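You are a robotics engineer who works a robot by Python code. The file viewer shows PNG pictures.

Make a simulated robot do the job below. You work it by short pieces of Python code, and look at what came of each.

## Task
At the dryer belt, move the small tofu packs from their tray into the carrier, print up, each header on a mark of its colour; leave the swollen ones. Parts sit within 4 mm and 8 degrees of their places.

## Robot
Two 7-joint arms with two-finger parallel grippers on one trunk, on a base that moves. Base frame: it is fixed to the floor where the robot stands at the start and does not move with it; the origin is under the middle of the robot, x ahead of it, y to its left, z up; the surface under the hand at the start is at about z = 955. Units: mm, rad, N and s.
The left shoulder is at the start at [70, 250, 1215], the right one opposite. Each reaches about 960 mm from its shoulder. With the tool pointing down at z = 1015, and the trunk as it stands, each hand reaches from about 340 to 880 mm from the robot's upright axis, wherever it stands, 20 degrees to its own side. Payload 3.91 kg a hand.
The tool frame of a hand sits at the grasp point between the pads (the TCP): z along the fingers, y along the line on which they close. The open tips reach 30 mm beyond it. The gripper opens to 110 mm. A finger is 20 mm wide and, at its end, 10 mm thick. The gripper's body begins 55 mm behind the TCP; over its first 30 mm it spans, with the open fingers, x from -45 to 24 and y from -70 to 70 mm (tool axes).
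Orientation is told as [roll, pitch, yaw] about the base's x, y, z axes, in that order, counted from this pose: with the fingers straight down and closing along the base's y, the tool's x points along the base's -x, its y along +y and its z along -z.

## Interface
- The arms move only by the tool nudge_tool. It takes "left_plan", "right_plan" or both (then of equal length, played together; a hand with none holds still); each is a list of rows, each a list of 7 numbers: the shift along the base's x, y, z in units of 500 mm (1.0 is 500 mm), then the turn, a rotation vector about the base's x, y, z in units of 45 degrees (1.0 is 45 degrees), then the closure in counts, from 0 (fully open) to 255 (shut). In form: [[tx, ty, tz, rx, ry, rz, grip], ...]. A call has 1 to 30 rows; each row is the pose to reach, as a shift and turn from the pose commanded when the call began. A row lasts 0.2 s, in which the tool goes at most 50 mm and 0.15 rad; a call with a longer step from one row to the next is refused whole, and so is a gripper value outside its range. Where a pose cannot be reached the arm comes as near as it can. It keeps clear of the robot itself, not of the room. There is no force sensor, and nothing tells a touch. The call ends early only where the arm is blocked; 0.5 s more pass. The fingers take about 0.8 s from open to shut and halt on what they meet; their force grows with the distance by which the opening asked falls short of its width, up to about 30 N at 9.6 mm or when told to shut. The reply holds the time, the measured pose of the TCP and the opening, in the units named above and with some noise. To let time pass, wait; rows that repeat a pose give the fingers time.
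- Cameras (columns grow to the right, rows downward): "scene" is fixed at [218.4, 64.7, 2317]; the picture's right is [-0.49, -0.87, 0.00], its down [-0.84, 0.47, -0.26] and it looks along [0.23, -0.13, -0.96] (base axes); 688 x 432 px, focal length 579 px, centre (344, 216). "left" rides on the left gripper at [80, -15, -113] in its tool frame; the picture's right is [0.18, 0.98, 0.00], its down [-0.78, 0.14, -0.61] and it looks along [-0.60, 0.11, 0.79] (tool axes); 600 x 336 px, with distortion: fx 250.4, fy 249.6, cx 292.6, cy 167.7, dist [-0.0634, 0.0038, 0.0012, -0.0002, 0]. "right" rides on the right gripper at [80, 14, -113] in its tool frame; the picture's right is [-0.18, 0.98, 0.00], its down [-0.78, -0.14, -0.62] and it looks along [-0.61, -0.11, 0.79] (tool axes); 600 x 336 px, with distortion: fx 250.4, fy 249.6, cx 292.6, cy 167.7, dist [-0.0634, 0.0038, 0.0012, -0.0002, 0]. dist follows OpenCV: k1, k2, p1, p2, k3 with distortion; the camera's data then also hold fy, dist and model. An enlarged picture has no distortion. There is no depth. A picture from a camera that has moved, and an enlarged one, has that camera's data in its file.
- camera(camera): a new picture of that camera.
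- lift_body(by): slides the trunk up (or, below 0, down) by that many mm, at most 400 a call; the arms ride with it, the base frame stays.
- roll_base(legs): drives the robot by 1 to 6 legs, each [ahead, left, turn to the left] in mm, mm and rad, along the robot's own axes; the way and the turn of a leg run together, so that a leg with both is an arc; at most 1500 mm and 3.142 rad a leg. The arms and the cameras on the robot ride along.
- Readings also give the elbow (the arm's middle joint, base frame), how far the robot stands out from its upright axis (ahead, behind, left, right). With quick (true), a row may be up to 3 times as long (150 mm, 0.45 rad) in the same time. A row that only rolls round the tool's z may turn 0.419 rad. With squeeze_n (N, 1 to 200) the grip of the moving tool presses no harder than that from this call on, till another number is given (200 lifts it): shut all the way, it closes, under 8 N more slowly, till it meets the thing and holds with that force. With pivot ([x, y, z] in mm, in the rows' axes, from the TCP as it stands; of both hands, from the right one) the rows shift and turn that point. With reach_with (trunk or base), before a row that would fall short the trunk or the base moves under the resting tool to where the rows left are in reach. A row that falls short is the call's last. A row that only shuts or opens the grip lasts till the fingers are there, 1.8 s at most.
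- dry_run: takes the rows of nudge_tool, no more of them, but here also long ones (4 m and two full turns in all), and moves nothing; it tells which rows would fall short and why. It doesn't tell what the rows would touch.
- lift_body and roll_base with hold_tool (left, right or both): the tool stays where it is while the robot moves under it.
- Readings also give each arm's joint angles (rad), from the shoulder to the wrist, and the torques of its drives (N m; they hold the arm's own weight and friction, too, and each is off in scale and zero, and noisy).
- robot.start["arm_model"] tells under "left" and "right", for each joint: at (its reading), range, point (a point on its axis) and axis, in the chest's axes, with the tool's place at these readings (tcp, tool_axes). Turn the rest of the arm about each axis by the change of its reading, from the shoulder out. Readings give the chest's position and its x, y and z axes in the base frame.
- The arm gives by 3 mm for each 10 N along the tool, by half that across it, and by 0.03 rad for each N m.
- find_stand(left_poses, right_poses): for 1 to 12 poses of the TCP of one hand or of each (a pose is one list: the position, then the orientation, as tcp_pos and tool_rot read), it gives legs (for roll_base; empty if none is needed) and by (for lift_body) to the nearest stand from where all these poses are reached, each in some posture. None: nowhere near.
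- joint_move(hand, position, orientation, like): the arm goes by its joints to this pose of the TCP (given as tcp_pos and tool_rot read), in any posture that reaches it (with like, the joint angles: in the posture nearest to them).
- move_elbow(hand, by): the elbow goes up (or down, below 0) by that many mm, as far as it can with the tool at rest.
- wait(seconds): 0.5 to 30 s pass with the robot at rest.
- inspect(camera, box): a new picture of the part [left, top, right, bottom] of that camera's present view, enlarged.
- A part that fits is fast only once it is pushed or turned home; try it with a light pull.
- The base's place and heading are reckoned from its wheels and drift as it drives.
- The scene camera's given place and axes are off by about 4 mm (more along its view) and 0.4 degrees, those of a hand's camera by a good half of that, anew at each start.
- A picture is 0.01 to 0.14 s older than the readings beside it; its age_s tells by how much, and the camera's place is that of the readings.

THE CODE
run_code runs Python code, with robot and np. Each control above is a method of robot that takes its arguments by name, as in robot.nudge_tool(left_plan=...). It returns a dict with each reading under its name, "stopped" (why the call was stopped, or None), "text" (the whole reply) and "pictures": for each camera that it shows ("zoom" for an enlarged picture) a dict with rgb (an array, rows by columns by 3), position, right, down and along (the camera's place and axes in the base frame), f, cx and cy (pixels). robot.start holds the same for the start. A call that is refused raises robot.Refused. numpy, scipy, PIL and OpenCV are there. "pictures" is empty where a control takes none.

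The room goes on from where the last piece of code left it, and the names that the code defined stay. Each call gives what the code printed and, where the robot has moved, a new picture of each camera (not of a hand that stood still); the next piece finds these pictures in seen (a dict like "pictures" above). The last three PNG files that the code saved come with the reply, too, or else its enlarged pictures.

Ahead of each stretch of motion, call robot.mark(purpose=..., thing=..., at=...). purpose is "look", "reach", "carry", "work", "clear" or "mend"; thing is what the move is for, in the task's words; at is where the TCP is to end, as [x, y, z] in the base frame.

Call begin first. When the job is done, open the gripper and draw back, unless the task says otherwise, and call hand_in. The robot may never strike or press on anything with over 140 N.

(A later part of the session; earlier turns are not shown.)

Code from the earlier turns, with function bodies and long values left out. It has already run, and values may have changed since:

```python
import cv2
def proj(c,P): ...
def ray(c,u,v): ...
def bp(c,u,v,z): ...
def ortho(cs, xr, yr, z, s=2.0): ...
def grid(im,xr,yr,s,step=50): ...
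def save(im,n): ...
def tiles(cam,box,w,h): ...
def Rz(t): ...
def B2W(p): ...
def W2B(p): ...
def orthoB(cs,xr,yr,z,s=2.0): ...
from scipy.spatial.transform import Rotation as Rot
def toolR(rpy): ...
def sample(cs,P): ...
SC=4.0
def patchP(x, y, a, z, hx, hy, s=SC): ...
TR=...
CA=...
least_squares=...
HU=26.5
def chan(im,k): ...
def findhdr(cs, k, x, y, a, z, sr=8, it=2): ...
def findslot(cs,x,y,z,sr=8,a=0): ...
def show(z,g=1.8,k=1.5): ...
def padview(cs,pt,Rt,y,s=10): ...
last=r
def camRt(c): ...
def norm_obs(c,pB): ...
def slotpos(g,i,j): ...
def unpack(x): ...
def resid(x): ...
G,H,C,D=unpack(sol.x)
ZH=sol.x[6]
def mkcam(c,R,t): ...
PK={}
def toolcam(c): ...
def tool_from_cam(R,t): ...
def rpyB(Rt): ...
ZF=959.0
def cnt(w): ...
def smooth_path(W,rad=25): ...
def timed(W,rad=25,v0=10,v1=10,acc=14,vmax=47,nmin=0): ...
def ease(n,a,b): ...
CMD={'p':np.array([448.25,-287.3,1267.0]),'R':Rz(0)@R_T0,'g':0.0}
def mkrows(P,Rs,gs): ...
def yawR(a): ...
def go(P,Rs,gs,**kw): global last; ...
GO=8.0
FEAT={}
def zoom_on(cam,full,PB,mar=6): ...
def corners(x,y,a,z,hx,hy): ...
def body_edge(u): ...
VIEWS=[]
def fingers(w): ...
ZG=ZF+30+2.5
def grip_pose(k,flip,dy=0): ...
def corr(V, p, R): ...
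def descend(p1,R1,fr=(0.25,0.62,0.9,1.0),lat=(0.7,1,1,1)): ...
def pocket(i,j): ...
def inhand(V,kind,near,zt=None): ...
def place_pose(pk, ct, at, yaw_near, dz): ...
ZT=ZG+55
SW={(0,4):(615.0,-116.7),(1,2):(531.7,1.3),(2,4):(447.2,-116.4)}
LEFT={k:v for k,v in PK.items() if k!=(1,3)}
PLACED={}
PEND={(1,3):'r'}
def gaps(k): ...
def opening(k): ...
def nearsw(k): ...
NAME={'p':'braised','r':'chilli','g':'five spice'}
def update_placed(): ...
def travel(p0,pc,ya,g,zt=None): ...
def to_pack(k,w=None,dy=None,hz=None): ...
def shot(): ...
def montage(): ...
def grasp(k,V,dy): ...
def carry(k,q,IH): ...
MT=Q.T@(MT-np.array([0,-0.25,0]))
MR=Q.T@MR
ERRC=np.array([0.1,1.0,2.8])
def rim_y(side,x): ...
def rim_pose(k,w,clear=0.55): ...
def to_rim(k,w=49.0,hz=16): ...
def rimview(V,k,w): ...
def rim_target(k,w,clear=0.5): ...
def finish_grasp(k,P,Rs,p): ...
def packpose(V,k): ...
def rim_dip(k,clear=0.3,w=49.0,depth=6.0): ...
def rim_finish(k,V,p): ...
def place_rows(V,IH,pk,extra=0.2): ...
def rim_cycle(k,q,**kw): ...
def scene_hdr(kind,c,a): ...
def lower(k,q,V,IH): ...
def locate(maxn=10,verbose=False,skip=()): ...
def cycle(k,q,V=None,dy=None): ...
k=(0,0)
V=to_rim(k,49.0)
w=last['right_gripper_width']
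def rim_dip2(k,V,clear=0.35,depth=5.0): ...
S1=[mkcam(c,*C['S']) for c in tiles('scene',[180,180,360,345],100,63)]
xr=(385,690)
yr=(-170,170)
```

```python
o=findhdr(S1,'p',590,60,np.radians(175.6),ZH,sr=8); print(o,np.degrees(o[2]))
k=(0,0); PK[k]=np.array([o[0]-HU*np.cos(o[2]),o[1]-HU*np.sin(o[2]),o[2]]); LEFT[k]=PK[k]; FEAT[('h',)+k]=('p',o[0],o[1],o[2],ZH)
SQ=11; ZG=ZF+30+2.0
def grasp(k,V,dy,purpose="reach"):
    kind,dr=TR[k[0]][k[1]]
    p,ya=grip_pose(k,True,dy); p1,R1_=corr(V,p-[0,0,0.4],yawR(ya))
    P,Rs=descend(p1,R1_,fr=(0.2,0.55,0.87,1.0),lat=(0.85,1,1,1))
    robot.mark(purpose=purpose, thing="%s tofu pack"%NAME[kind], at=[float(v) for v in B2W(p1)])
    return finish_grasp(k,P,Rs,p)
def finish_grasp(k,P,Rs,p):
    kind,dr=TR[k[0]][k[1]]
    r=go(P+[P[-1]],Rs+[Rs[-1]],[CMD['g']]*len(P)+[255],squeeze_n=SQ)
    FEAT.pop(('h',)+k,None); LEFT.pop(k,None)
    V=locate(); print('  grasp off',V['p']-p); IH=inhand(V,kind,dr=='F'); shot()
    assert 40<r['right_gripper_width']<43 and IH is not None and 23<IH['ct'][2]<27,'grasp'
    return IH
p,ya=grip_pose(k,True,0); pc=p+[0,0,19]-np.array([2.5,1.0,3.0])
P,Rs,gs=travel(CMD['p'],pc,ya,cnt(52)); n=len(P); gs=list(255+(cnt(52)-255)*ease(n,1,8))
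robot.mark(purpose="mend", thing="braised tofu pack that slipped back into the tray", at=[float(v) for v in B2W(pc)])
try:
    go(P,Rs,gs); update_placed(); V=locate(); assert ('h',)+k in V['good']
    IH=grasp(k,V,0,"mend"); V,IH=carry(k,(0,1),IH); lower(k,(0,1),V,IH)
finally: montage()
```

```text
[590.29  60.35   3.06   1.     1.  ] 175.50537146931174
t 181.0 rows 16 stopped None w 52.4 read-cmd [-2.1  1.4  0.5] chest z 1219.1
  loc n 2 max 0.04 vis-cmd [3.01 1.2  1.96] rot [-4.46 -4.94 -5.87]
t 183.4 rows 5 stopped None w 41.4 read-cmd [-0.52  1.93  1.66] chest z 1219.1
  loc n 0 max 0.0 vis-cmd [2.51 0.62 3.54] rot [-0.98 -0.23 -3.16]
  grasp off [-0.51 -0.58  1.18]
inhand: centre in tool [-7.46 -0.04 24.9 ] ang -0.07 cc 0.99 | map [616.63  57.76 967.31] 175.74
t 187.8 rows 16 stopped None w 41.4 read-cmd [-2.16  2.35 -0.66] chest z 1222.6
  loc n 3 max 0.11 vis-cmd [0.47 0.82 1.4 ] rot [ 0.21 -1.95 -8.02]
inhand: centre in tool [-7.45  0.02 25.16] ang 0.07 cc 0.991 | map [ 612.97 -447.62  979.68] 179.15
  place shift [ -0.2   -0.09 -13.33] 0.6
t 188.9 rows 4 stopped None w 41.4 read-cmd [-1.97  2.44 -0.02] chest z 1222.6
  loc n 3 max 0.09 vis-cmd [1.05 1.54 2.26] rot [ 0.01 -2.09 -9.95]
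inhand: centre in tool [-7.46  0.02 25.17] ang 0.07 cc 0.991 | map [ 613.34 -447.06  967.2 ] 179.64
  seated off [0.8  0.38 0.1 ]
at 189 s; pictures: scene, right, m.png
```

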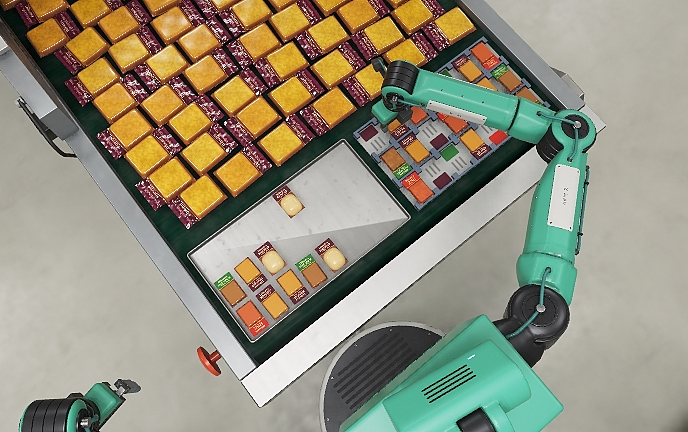

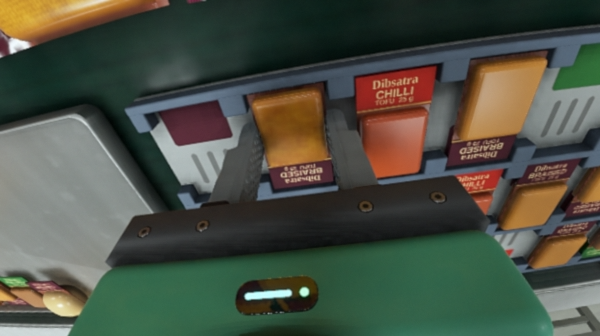

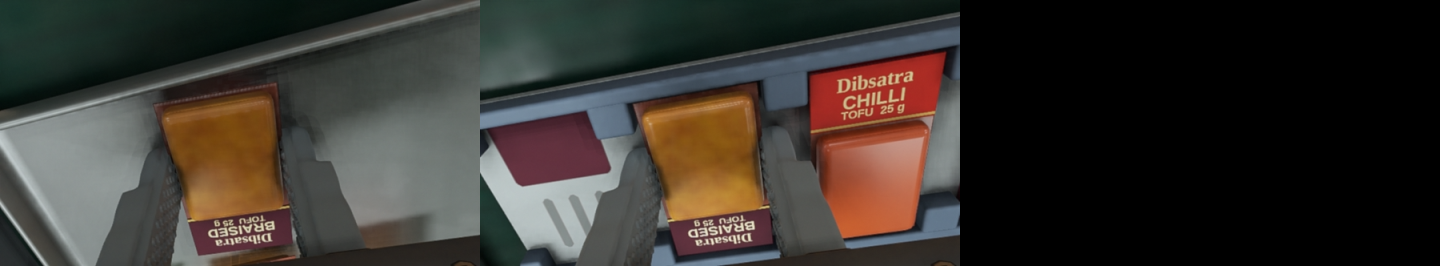

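```python
ERR=np.array([2.4,1.5,2.2])
def rim_finish(k,V,p):
    dz=ZG+0.3-V['p'][2]; side=1 if k[1]==0 else -1
    return finish_grasp(k,[CMD['p']+[0,-side*0.3,dz*0.65],CMD['p']+[0,-side*0.5,dz]],[CMD['R']]*2,p)
try:
    cycle((1,1),(1,2))
    k=(1,0); V=to_rim(k,49.0); w=last['right_gripper_width']; print(list(V['good'])); rimview(V,k,w)
finally: montage()
```

```text
== to pack (1, 1) gaps [13.4 14.2] w 47.8 dy -0.18
t 193.1 rows 17 stopped None w 48.3 read-cmd [-0.86  3.1   0.8 ] chest z 1219.2
  placed (0, 1) off [0.71 0.01] deg 0.16 scale 1.0017
  loc n 4 max 0.07 vis-cmd [3.27 2.41 2.09] rot [ 3.16  1.01 -6.65]
t 195.9 rows 5 stopped None w 41.3 read-cmd [-0.99  2.26  0.79] chest z 1219.2
  loc n 2 max 0.03 vis-cmd [2.82 1.8  2.77] rot [-2.94  0.66 -3.45]
  grasp off [-0.45 -0.61  0.29]
inhand: centre in tool [-8.15  0.07 25.19] ang 0.14 cc 0.988 | map [531.35  58.45 966.1 ] -177.44
t 200.3 rows 17 stopped None w 41.3 read-cmd [-2.98 -0.65 -0.44] chest z 1225.0
  loc n 8 max 0.12 vis-cmd [-0.22 -0.56  1.25] rot [-0.46  3.64 -6.25]
inhand: centre in tool [-8.07 -0.05 24.98] ang -0.16 cc 0.991 | map [ 528.85 -510.48  980.04] 179.69
  place shift [  0.08   0.09 -13.69] 0.06
t 201.5 rows 4 stopped None w 41.3 read-cmd [-0.68  0.78  0.05] chest z 1225.0
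  loc n 8 max 0.07 vis-cmd [0.82 0.68 2.18] rot [-0.67  2.6  -7.26]
inhand: centre in tool [-8.08 -0.03 25.11] ang -0.14 cc 0.991 | map [ 529.98 -509.17  967.14] 179.67
  seated off [ 0.8  -0.09  0.04]
== to rim pack (1, 0)
t 207.0 rows 20 stopped None w 49.5 read-cmd [-1.83  1.33 -1.9 ] chest z 1218.3
  placed (1, 2) off [ 0.51 -0.14] deg -0.16 scale 1.0017
  loc n 3 max 0.02 vis-cmd [2.18 1.52 1.9 ] rot [ 1.33 -1.7  -3.15]
[('h', 1, 0), ('w', 1, 2), ('h', 2, 3)]
  outer pad edge at [524.02 138.55 976.73] outer face clears rim by 0.23630599418530096
at 207 s; pictures: scene, right, rim.png, m.png
```

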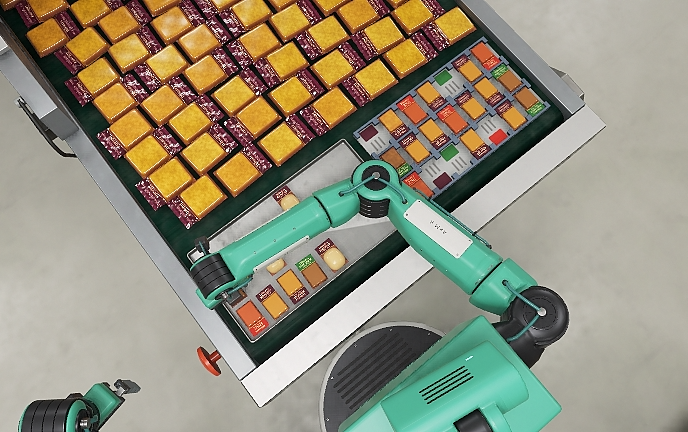

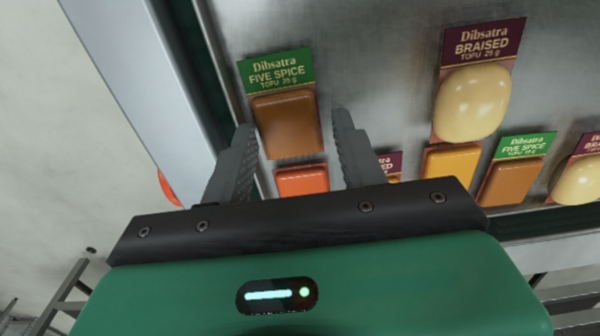

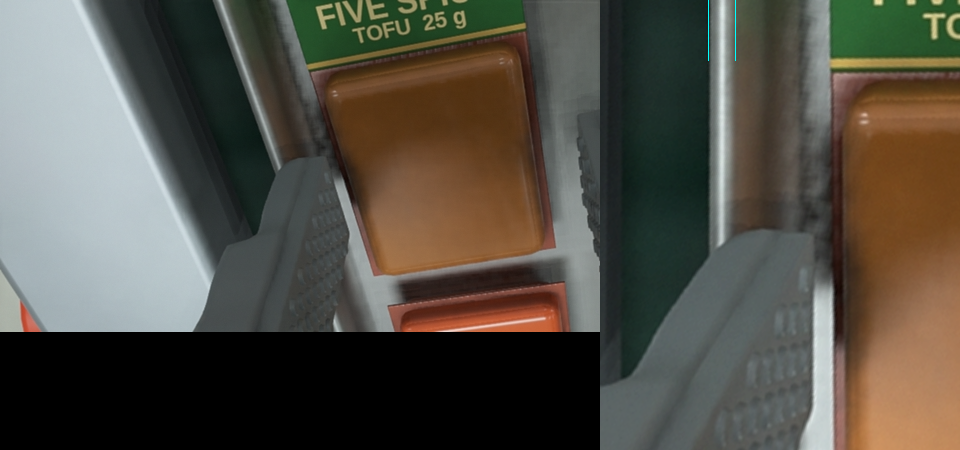

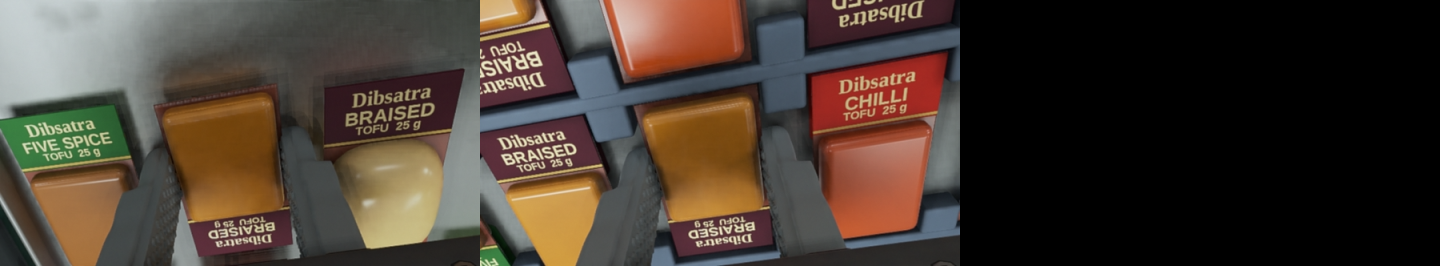

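```python
V,p,w=rim_dip2(k,V,clear=-0.05,depth=5.5)
V=locate(skip=[('h',)+k]); print(V['p']-p); packpose(V,k)
```

```text
shift [  0.22   0.63 -10.2 ]
t 208.1 rows 3 stopped None w 49.3 read-cmd [-1.75  1.26 -1.  ] chest z 1218.0
  loc n 3 max 0.84 vis-cmd [3.01 2.99 3.7 ] rot [  3.37 -20.97  -1.82]
  at [0.83 1.47 7.3 ]
  outer pad edge at [525.49 140.67 968.36] outer face clears rim by -1.8838847151080813
  loc n 2 max 0.04 vis-cmd [2.71 0.56 0.84] rot [ 3.17 -2.41 -6.27]
[ 0.53 -0.97  4.44]
  pack moved [ 0.11 -3.37] -0.95 [0.99 1.  ]
at 208 s; pictures: scene, right, rim.png
```

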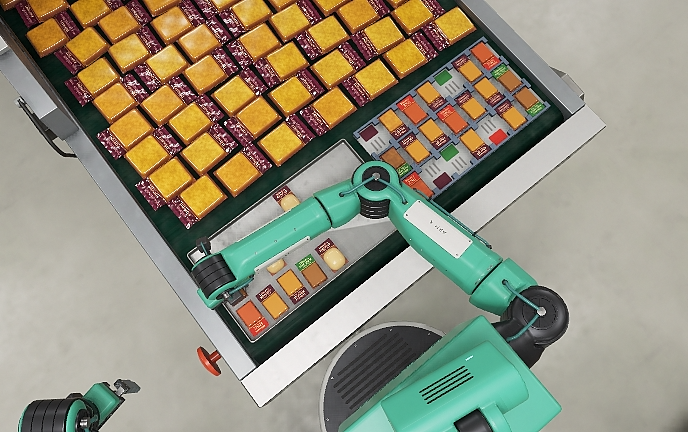

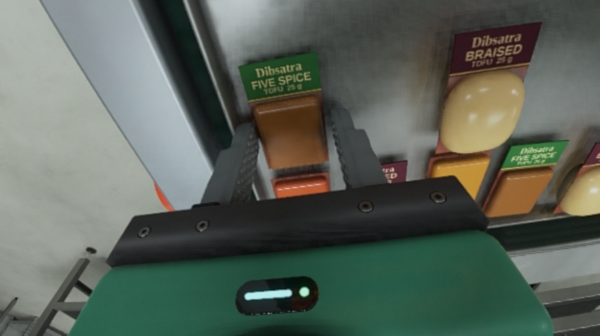

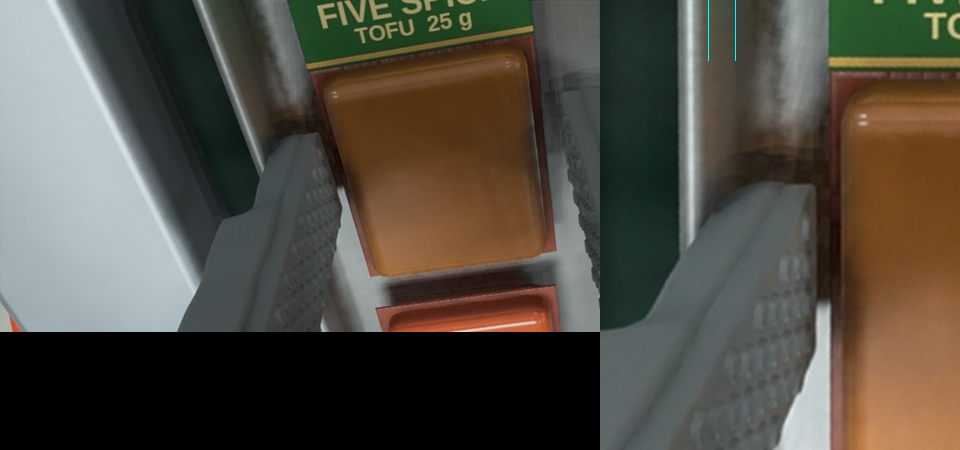

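```python
try:
    IH=rim_finish(k,V,p); V,IH=carry(k,(2,2),IH); lower(k,(2,2),V,IH)
    cycle((2,1),(0,0))
    k=(2,0); V=to_rim(k,49.0); w=last['right_gripper_width']; print(list(V['good'])); rimview(V,k,w)
finally: montage()
```

```text
t 209.8 rows 3 stopped None w 41.4 read-cmd [-1.39 -0.32  0.04] chest z 1218.3
  loc n 1 max 0.04 vis-cmd [2.07 0.99 2.12] rot [-0.86  1.15 -4.56]
  grasp off [-0.11 -1.04  1.57]
inhand: centre in tool [ 7.62 -0.07 26.27] ang -0.05 cc 0.995 | map [531.44 113.32 966.28] -0.28
t 214.7 rows 19 stopped None w 41.4 read-cmd [-1.94  1.65 -0.13] chest z 1218.3
  loc n 5 max 0.06 vis-cmd [0.48 1.19 2.22] rot [ 1.72  0.04 -2.75]
inhand: centre in tool [ 7.68 -0.02 26.11] ang -0.15 cc 0.989 | map [ 446.52 -508.56  980.93] -0.31
  place shift [ -0.21  -0.26 -14.58] 0.06
t 216.0 rows 4 stopped None w 41.4 read-cmd [-0.71  1.95  2.26] chest z 1218.4
  loc n 6 max 0.08 vis-cmd [1.16 0.73 2.89] rot [ 2.15 -0.4  -3.83]
inhand: centre in tool [ 7.67 -0.03 26.11] ang -0.12 cc 0.989 | map [ 447.01 -509.25  967.02] -0.34
  seated off [ 0.92 -0.53 -0.08]
== to pack (2, 1) gaps [13.8 13.8] w 47.8 dy -0.01
t 220.7 rows 18 stopped None w 48.5 read-cmd [-1.74  1.01  0.5 ] chest z 1214.5
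  placed (2, 2) off [ 0.77 -0.52] deg -0.1 scale 1.0008
  loc n 4 max 0.1 vis-cmd [2.45 2.75 2.13] rot [-0.35 -5.51 -5.93]
t 223.0 rows 5 stopped None w 41.5 read-cmd [-0.58  2.27  0.53] chest z 1214.5
  loc n 2 max 0.09 vis-cmd [2.8  2.11 2.86] rot [-0.42 -4.26 -1.91]
  grasp off [ 0.35 -0.64  0.33]
inhand: centre in tool [ 7.62 -0.07 25.05] ang -0.04 cc 0.988 | map [447.55  58.26 966.27] 1.65
t 226.5 rows 15 stopped None w 0.0 read-cmd [-1.38  0.64 -0.91] chest z 1213.1
  loc n 5 max 0.07 vis-cmd [0.72 0.49 2.34] rot [ 0.74 -4.   -6.91]
inhand failed None
Traceback (most recent call last):
  File "code45", line 4, in <module>
    cycle((2,1),(0,0))
    ~~~~~^^^^^^^^^^^^^
  File "code38", line 45, in cycle
    IH=grasp(k,V,dy); V,IH=carry(k,q,IH); lower(k,q,V,IH)
                           ~~~~~^^^^^^^^
  File "code23", line 27, in carry
    assert I2 is not None and np.abs(I2['ct']-IH['ct']).max()<2 and V['n']>=2,'carry'
           ^^^^^^^^^^^^^^^^^^^^^^^^^^^^^^^^^^^^^^^^^^^^^^^^^^^^^^^^^^^^^^^^^^
AssertionError: carry
at 226 s; pictures: scene, right, m.png
```

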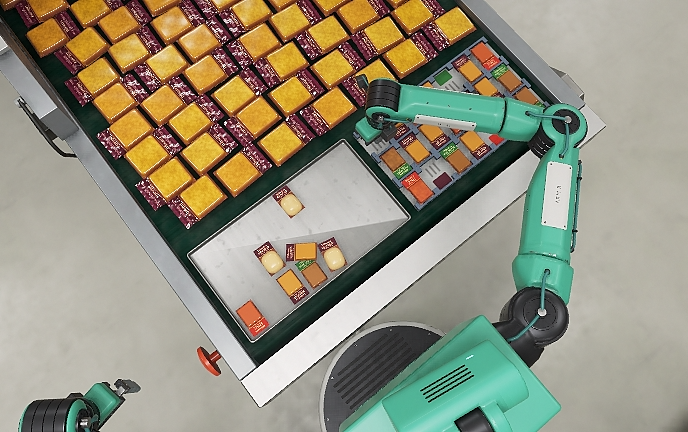

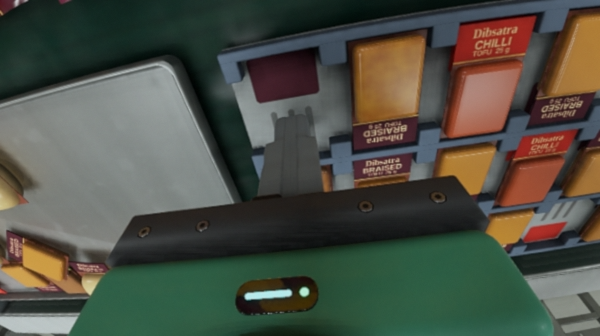

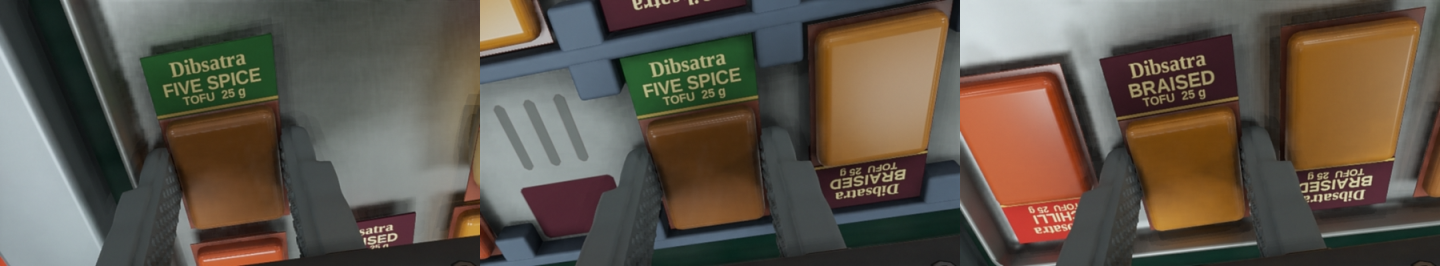

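```python
S1=[mkcam(c,*C['S']) for c in tiles('scene',[180,180,360,345],100,63)]
xr=(385,690); yr=(-170,170)
save(grid(orthoB(S1,xr,yr,ZH,3),xr,yr,3),'tray.png')
for kk,f in FEAT.items():
    if kk[0] in 'hw':
        o=findhdr(S1,f[0],f[1],f[2],f[3],f[4],sr=5); print(kk,None if o is None else (o[:2]-f[1:3],np.degrees(o[2]-f[3]).round(2),o[3:].round(3)))
V=VIEWS[-1]
zr_=mkcam(robot.inspect(camera='right',box=[0,222,130,305])['pictures']['zoom'],V['R'],V['t'])
zl_=robot.camera(camera='left')['pictures']['left']
uv,_=proj(zl_,B2W([500,-45,970])); print(uv)
zs_=mkcam(robot.inspect(camera='scene',box=[270,228,350,278])['pictures']['zoom'],*C['S'])
save(np.hstack([cv2.resize(zr_['rgb'],(781,432)),zs_['rgb']]),'m.png')
```

```text
('h', 2, 0) (array([0.  , 0.03]), np.float64(-0.01), array([1., 1.]))
('h', 2, 2) (array([ 0.05, -0.26]), np.float64(0.16), array([1., 1.]))
('h', 2, 3) None
('w', 0, 4) (array([ 0.03, -0.03]), np.float64(-0.0), array([1., 1.]))
('w', 1, 2) (array([0.39, 0.07]), np.float64(-2.12), array([1., 1.]))
('w', 2, 4) (array([-0.41, -8.25]), np.float64(-12.37), array([0.99, 1.  ]))
[-33.39 -10.36]
at 226 s; pictures: tray.png, m.png
```

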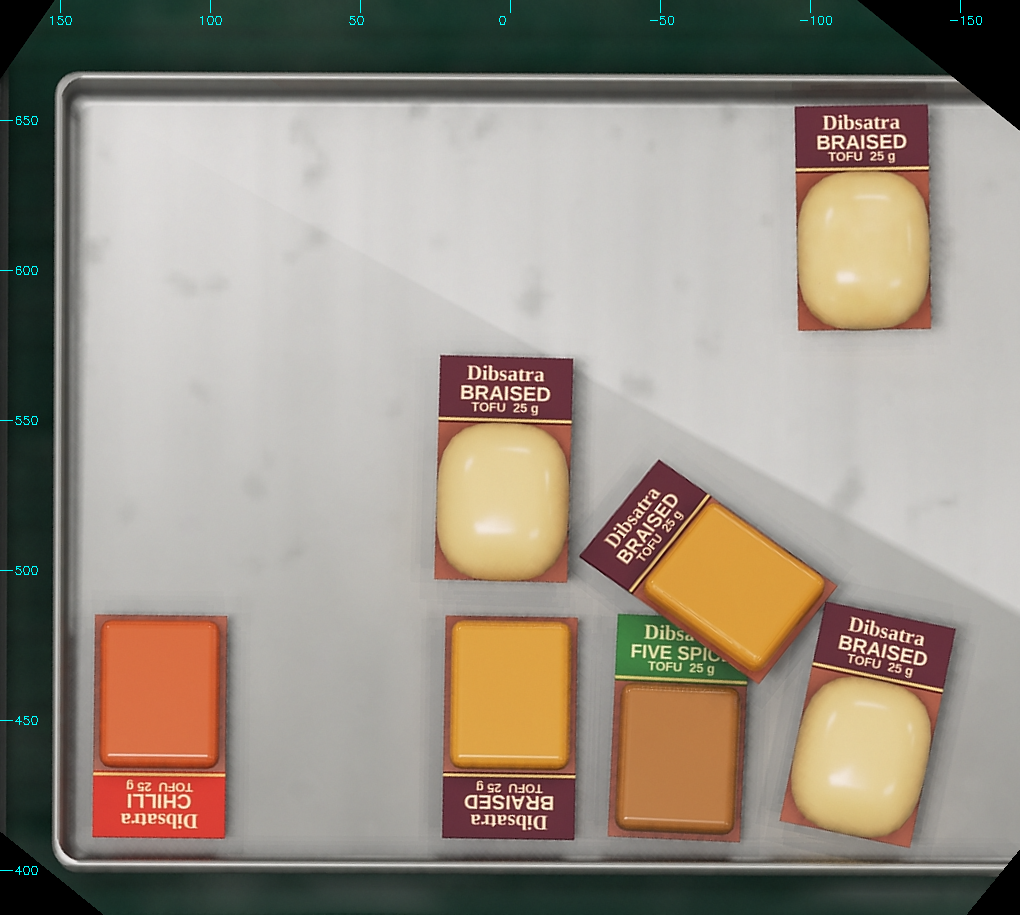

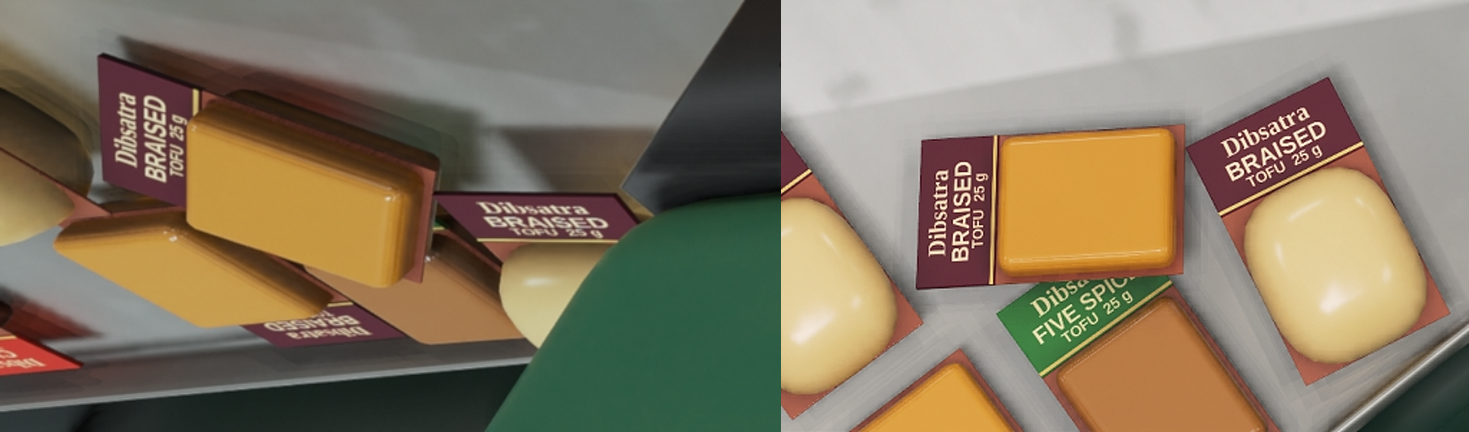

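```python
M4=np.array([[37,-22,0],[37,22,0],[-37,-22,0],[-37,22,0.]])
oS=np.array([[141,140],[135,290],[405,124],[402,274.]])+.5; oR=(np.array([[99,56],[101,180],[440,177],[422,282.]])+.5)/1.3017
def poseM(x): return Rot.from_euler('xyz',x[3:]).as_matrix()
def rs(x):
    Pq=B2W(x[:3]+M4@poseM(x).T); return np.r_[(proj(zs_,Pq)[0]-oS).ravel(),(proj(zr_,Pq)[0]-oR).ravel()]
s=least_squares(rs,[499,-66,970,0.15,0,0.92],loss='soft_l1'); X6=s.x; print(X6[:3],np.degrees(X6[3:]),s.fun.round(1))
# refine with the header print on the tilted plane, in both cameras
def planeP(x,u0,hx,hy,s=SC,h=0):
    us=u0+hx-(np.arange(int(round(2*hx*s)))+.5)/s; vs=hy-(np.arange(int(round(2*hy*s)))+.5)/s
    U,W=np.meshgrid(us,vs,indexing='ij'); return B2W(x[:3]+np.stack([U,W,np.full_like(U,h)],-1)@poseM(x).T)
outs=[]
for c in (zs_,zr_):
    im=sample(c,planeP(X6,0,48,42,7))[0].astype(np.uint8)
    cv2.rectangle(im,(20*7,11*7),(64*7,85*7),(0,255,255),1)
    for sg in (-1,1): cv2.rectangle(im,(int((42-sg*24.5)*7),int((48+3-10)*7)),(int((42-sg*34.5)*7),int((48+3+10)*7)),(255,0,255),1)
    outs.append(im)
save(np.hstack(outs),'m.png')
Rm=poseM(X6)
for q in ([16,-22,-7],[16,22,-7],[-37,-22,-7],[-37,22,-7],[37,-22,-1],[37,22,-1]): print(q,X6[:3]+Rm@q-[0,0,ZF])
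```

```text
[498.42 -65.8  970.96] [10.8   7.03 52.79] [-0.  -0.7 -0.1 -2.4 -0.8  1.3 -0.2  0.2  0.2  0.4  2.5  0.6 -1.4 -3.9  0.4  1.2]
[16, -22, -7] [523.37 -66.5   -0.91]
[16, 22, -7] [489.56 -39.56   7.27]
[-37, -22, -7] [ 491.56 -108.39    5.57]
[-37, 22, -7] [457.75 -81.45  13.76]
[37, -22, -1] [537.31 -50.01   2.37]
[37, 22, -1] [503.5  -23.06  10.55]
at 226 s; pictures: m.png
```

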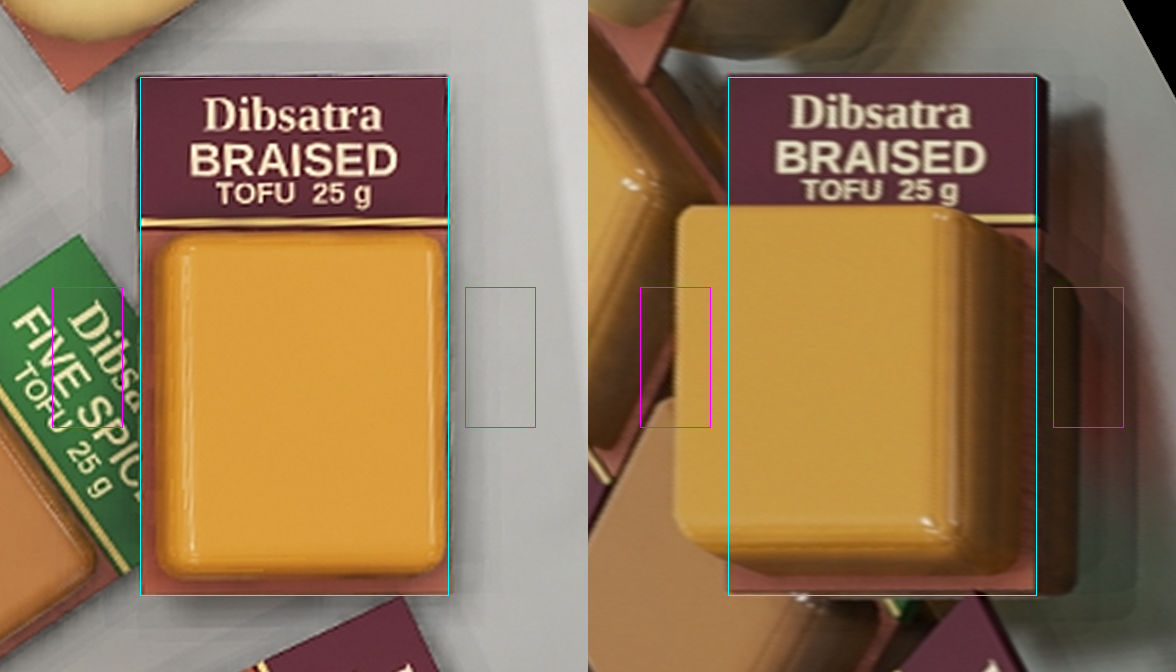

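```python
for kk in [(1,2),(2,4)]:
    f=FEAT[('w',)+kk]; o=findhdr(S1,'p',f[1],f[2]-(8 if kk==(2,4) else 0),f[3]-(0.216 if kk==(2,4) else 0),f[4],sr=5); FEAT[('w',)+kk]=('p',o[0],o[1],o[2],f[4])
    SW[kk]=np.array([o[0]-HU*np.cos(o[2]),o[1]-HU*np.sin(o[2]),o[2]]); print(kk,SW[kk],o[3])
f=FEAT['h',2,2]; o=findhdr(S1,'p',f[1],f[2],f[3],ZH,sr=4); FEAT['h',2,2]=('p',o[0],o[1],o[2],ZH); PK[2,2]=LEFT[2,2]=np.array([o[0]-HU*np.cos(o[2]),o[1]-HU*np.sin(o[2]),o[2]])
F23=FEAT.pop(('h',2,3))
def tilted_grip(x,up=0):
    Rm=poseM(x); return x[:3]+Rm@[-GO,0,26+up], Rm@yawR(np.pi)
def slerpR(R0_,R1_,ts):
    rv=Rot.from_matrix(R1_@R0_.T).as_rotvec(); return [Rot.from_rotvec(rv*t).as_matrix()@R0_ for t in ts]
ph,Rh=tilted_grip(X6,24); pc=ph-ERR; p0=CMD['p']
pre=tilted_grip(X6,58)[0]-ERR
P=list(timed([p0,np.r_[p0[:2],ZT],pre,pc],rad=[(32,70),(70,26)],v0=10,v1=7,acc=12)); n=len(P)
Rs=slerpR(CMD['R'],Rh,ease(n,1,n-1)); gs=list(255+(cnt(50.3)-255)*ease(n,1,8))
print(n,pc,pre,max(Rot.from_matrix(a@b.T).magnitude() for a,b in zip(Rs[1:],Rs)))
d=robot.dry_run(right_plan=mkrows(P,Rs,gs))['text']; print(d)
assert 'short' not in d
robot.mark(purpose="mend", thing="braised tofu pack that slipped back into the tray", at=[float(v) for v in B2W(pc)])
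go(P,Rs,gs); update_placed(); V=locate(verbose=True)
zc_=mkcam(zoom_on('right',V['full'],W2B(planeP(X6,0,44,30,1).reshape(-1,3)),4),V['R'],V['t'])
outs=[]
for c in (zs_,zc_):
    im=sample(c,planeP(X6,0,48,42,7))[0].astype(np.uint8)
    cv2.rectangle(im,(20*7,11*7),(64*7,85*7),(0,255,255),1); outs.append(im)
save(np.hstack(outs),'m.png')
```

```text
(1, 2) [531.86   2.28  -0.03] 0.9965846842752459
(2, 4) [ 447.04 -118.39   -0.21] 0.9965654021205838
12 [ 502.31  -74.5  1018.49] [ 509.86  -75.1  1051.63] 0.11655020105071352
every row is in reach
t 229.4 rows 12 stopped None w 50.3 read-cmd [-1.31  2.02  0.71] chest z 1213.4
  loc n 2 max 0.03 vis-cmd [2.34 2.32 2.78] rot [-0.33 -1.64 -2.72]
{('w', 2, 4): array([ 472.14, -125.01,   -0.21,    0.99,    1.  ]), ('h', 2, 2): array([420.44,  -1.13,   3.13,   0.95,   1.  ])} [0.01 0.01 0.03 0.02 0.  ]
at 229 s; pictures: scene, right, m.png
```

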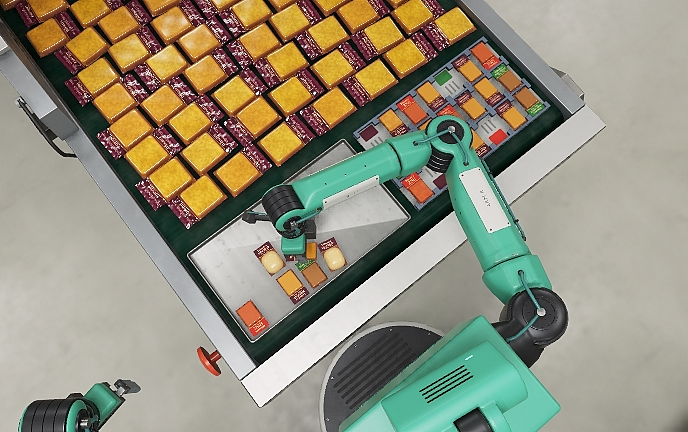

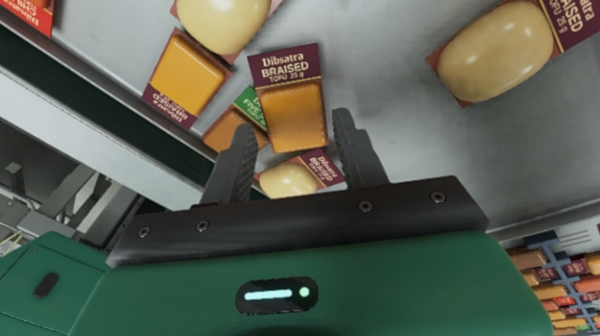

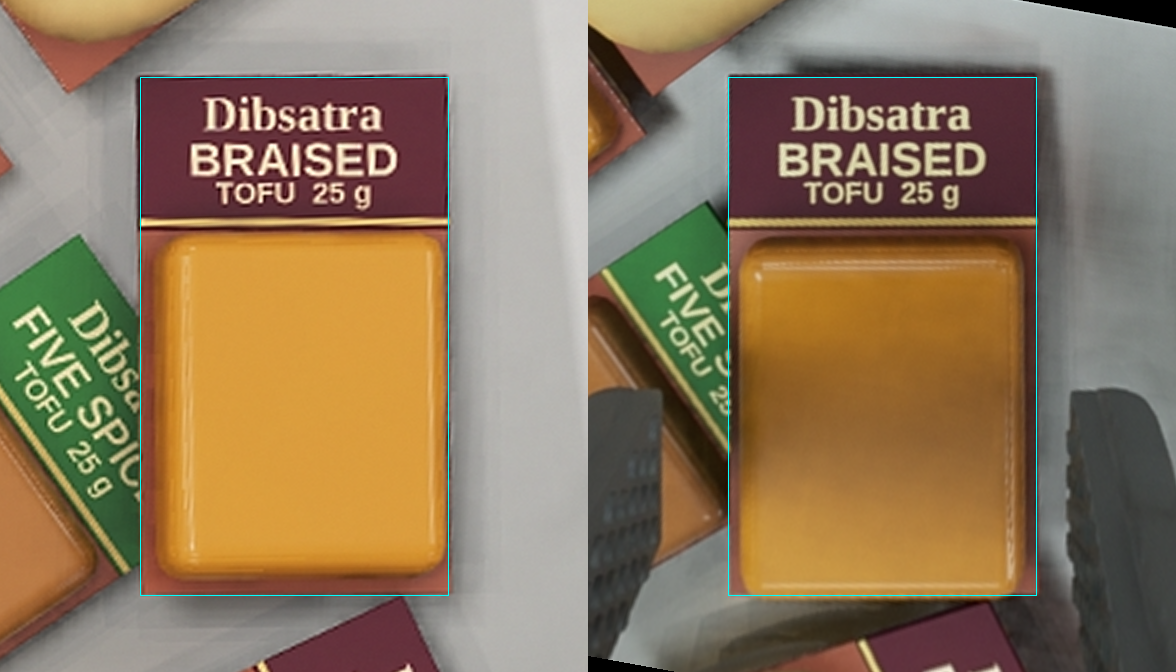

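```python
def virtV():
    Rt=yawR(np.pi); p=np.array([500,0,1000.]); R=Rt@MR; t=p+Rt@MT
    return dict(Rt=Rt,p=p,R=R,t=t,full=mkcam(robot.camera(camera='right')['pictures']['right'],R,t))
pg,Rg_=tilted_grip(X6,-0.4); p1,R1_=corr(V,pg,Rg_); p0=CMD['p']; nrm=poseM(X6)[:,2]
d=p1-p0; dn=(d@nrm)*nrm; dl=d-dn; print(dn,dl)
P=[p0+dn*f+dl*l for f,l in zip((0.2,0.55,0.87,1.0),(0.85,1,1,1))]; Rs=slerpR(CMD['R'],R1_,(0.85,1,1,1))
robot.mark(purpose="mend", thing="braised tofu pack that slipped back into the tray", at=[float(v) for v in B2W(p1)])
r=go(P+[P[-1]],Rs+[Rs[-1]],[CMD['g']]*4+[255],squeeze_n=SQ)
V=locate(); print(V['p']-pg); IH=inhand(virtV(),'p',True); shot(); montage()
```

```text
[ -5.54   0.44 -24.32] [ 0.18 -0.83 -0.06]
t 231.9 rows 5 stopped None w 41.3 read-cmd [-2.5   1.48  1.39] chest z 1213.4
  loc n 0 max 0.0 vis-cmd [0.43 1.95 3.83] rot [-1.95 -2.81 -8.72]
[-1.91 -0.37  1.04]
inhand: centre in tool [ 8.64 -0.13 25.7 ] ang -0.23 cc 0.992 | map [508.64   0.13 974.3 ] 0.23
at 232 s; pictures: scene, right, m.png
```

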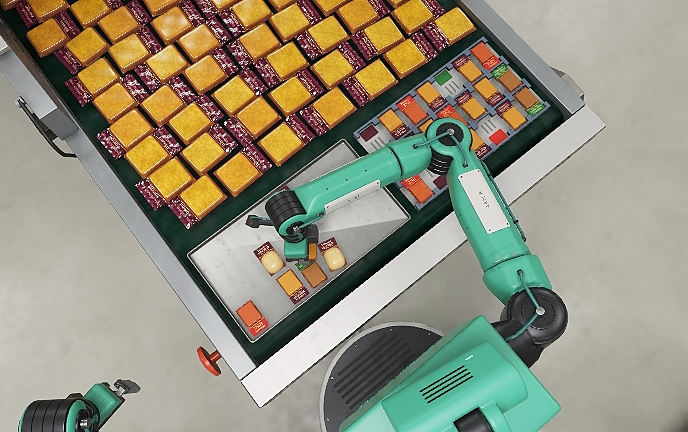

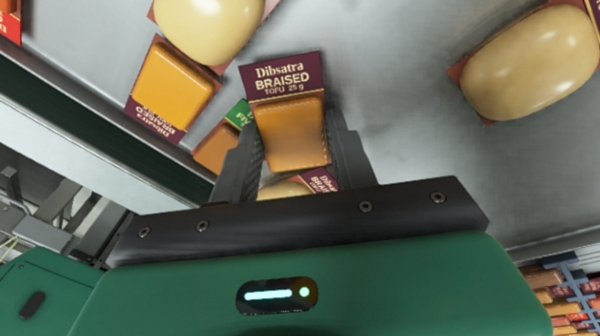

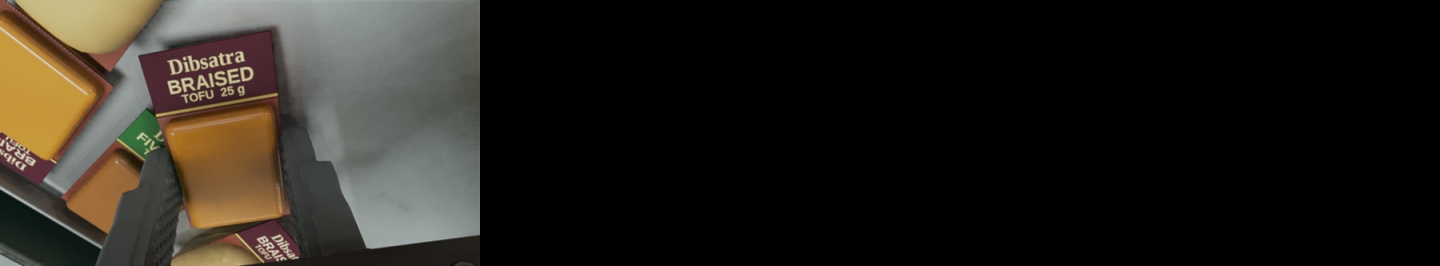

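```python
def carry(k,q,IH,up=None):
    kind,dr=TR[k[0]][k[1]]; assert CA[q[0]][q[1]]==kind+dr and q not in PLACED and q not in PEND
    ph,ya=place_pose(pocket(*q),IH['ct'],IH['at'],np.pi,15); pc=ph-ERRC; p0=CMD['p']; zt=ZG+45
    top=np.r_[p0[:2],zt] if up is None else p0+up*(zt+4-p0[2])/up[2]
    P=list(timed([p0,top,np.r_[pc[:2],zt],pc],rad=[(22,50),(55,22)],v0=7,v1=6,acc=6,vmax=38)); n=len(P)
    Rs=slerpR(CMD['R'],yawR(ya),ease(n,3,n-2)); assert n<=30
    robot.mark(purpose="carry", thing="%s tofu pack to a mark of its colour in the carrier"%NAME[kind], at=[float(v) for v in B2W(pc)])
    r=go(P,Rs,[255]*n); update_placed()
    assert r['right_gripper_width']>39,'pack lost'
    V=locate(); I2=inhand(V,kind,dr=='F')
    assert I2 is not None and np.abs(I2['ct']-IH['ct']).max()<2 and V['n']>=2,'carry'
    return V,I2
ERRC=np.array([0.5,1.0,2.0])
try:
    V,IH=carry((2,1),(0,0),IH,up=nrm); lower((2,1),(0,0),V,IH)
finally: montage()
S1=[mkcam(c,*C['S']) for c in tiles('scene',[180,180,360,345],100,63)]
FEAT['h',2,3]=F23
for kk,f in list(FEAT.items()):
    if kk[0] in 'hw':
        o=findhdr(S1,f[0],f[1],f[2],f[3],f[4],sr=5); print(kk,None if o is None else (o[:2]-f[1:3],np.degrees(o[2]-f[3]).round(2),o[3:].round(3)))
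        if o is not None and o[3]>0.97:
            FEAT[kk]=(f[0],o[0],o[1],o[2],f[4]); c=np.array([o[0]-HU*np.cos(o[2]),o[1]-HU*np.sin(o[2]),o[2]])
            if kk[0]=='h': PK[kk[1:]]=LEFT[kk[1:]]=c
            else: SW[kk[1:]]=c
print(gaps((2,3)),gaps((2,2)))
```

```text
t 236.0 rows 16 stopped None w 41.3 read-cmd [ 0.43 -0.61 -0.36] chest z 1218.9
  loc n 4 max 0.12 vis-cmd [ 2.18 -0.27  0.62] rot [-5.19 -4.56 -2.97]
inhand: centre in tool [ 8.62 -0.18 25.63] ang -0.12 cc 0.992 | map [ 614.58 -386.82  980.09] -0.53
  place shift [ -0.35   0.22 -13.74] 0.28
t 237.0 rows 4 stopped None w 41.3 read-cmd [-1.2   1.32  0.88] chest z 1218.9
  loc n 3 max 0.06 vis-cmd [1.26 0.4  2.35] rot [-2.85 -1.34 -8.13]
inhand: centre in tool [ 8.63 -0.16 25.68] ang -0.16 cc 0.992 | map [ 613.24 -385.89  968.  ] -0.5
  seated off [ 0.44 -0.45  0.9 ]
('h', 2, 0) (array([-0.  ,  0.03]), np.float64(-0.02), array([1., 1.]))
('h', 2, 2) (array([-0.01,  0.  ]), np.float64(-0.0), array([1., 1.]))
('w', 0, 4) (array([ 0.03, -0.02]), np.float64(-0.0), array([1., 1.]))
('w', 1, 2) (array([-0.01,  0.  ]), np.float64(-0.0), array([1., 1.]))
('w', 2, 4) (array([-0.01,  0.  ]), np.float64(0.0), array([1., 1.]))
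('h', 2, 3) (array([ 0.12, -0.06]), np.float64(-0.17), array([1., 1.]))
[np.float64(11.619677364301111), np.float64(14.165608215254395)] [60, np.float64(12.104135467927328)]
at 237 s; pictures: scene, right, m.png
```

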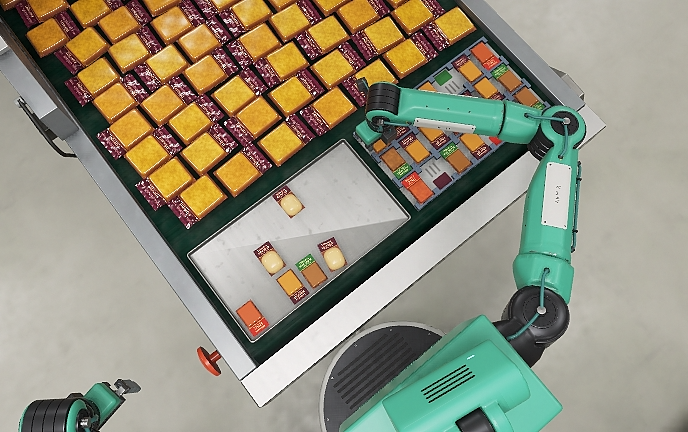

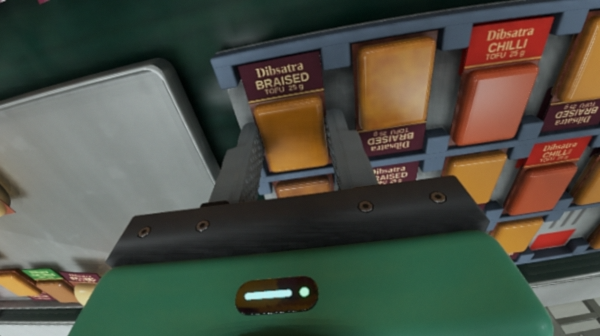

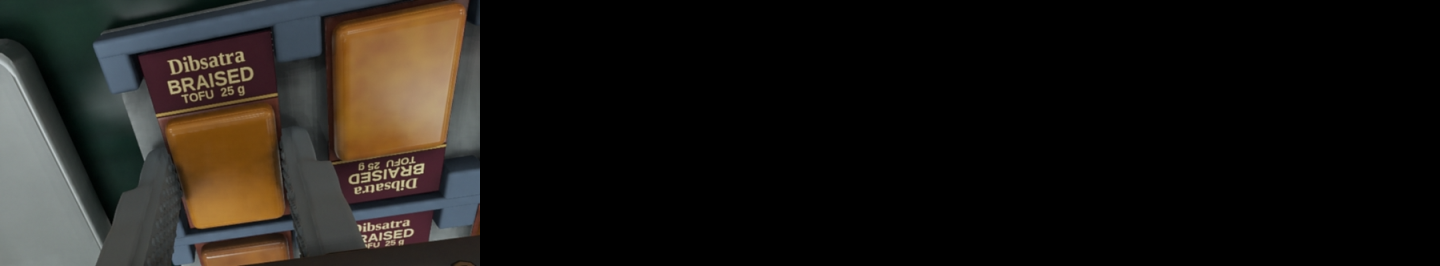

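```python
ERR=np.array([2.3,1.8,2.0])
k=(2,0); V=to_rim(k,49.0); w=last['right_gripper_width']; print(list(V['good']))
assert V['n']>=2
V,p,w=rim_dip2(k,V,clear=0.15,depth=5.5)
V=locate(skip=[('h',)+k]); print(V['p']-p); packpose(V,k); rimview(V,k,w)
```

```text
== to rim pack (2, 0)
t 241.9 rows 17 stopped None w 49.7 read-cmd [-0.67  1.8   0.1 ] chest z 1212.5
  placed (0, 0) off [ 0.16 -0.37] deg -0.05 scale 1.0017
  loc n 3 max 0.05 vis-cmd [3.83 1.74 1.91] rot [-4.32 -2.16 -5.89]
[('h', 2, 0), ('h', 2, 2), ('h', 2, 3)]
  shift [ -1.53   0.41 -10.41]
t 242.8 rows 3 stopped None w 49.2 read-cmd [-1.78  0.81  8.61] chest z 1213.5
  loc n 3 max 0.05 vis-cmd [2.99 1.64 9.68] rot [15.63 -3.55 -2.68]
  at [-0.84 -0.1  13.27]
  outer pad edge at [454.93 139.73 974.77] outer face clears rim by -0.6403423222699303
  loc n 2 max 0.03 vis-cmd [2.86 1.54 9.51] rot [15.21 -3.74 -2.32]
[-0.97 -0.19 13.09]
  pack moved [-0.03 -0.1 ] 0.01 [0.99 1.  ]
  outer pad edge at [454.8  139.63 974.58] outer face clears rim by -0.5341141548249482
at 243 s; pictures: scene, right, rim.png
```

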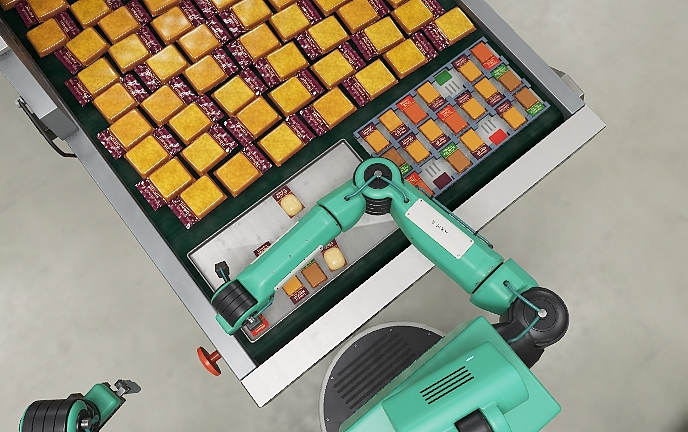

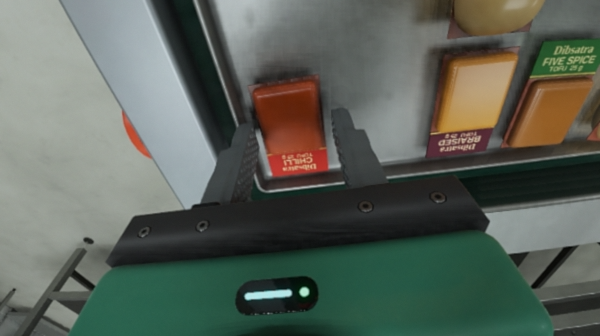

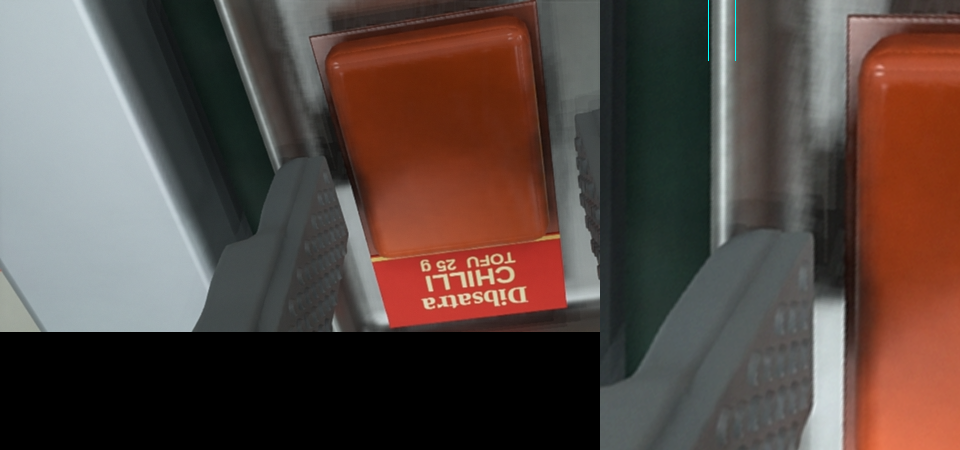

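```python
p0=CMD['p'].copy()
P=[p0+[0,0,6],p0+[0.3,-0.8,10],p0+[0.5,-1.1,9.5],p0+[0.5,-1.1,5],p0+[0.5,-1.1,0.5]]
robot.mark(purpose="mend", thing="chilli tofu pack by the tray's rim (finger met the rim)", at=[float(v) for v in B2W(P[-1])])
go(P,[CMD['R']]*5,[CMD['g']]*5)
V=locate(skip=[('h',)+k]); print(V['p']-p); packpose(V,k); rimview(V,k,last['right_gripper_width'])
```

```text
t 244.3 rows 5 stopped None w 49.4 read-cmd [-0.39  1.09  0.61] chest z 1213.3
  loc n 2 max 0.03 vis-cmd [3.42 1.41 1.2 ] rot [ 0.72 -1.59 -2.14]
[ 0.1  -1.43  5.28]
  pack moved [ 0.21 -1.11] 0.33 [0.99 1.  ]
  outer pad edge at [455.8  137.82 966.41] outer face clears rim by 1.2747553917653818
at 244 s; pictures: scene, right, rim.png
```

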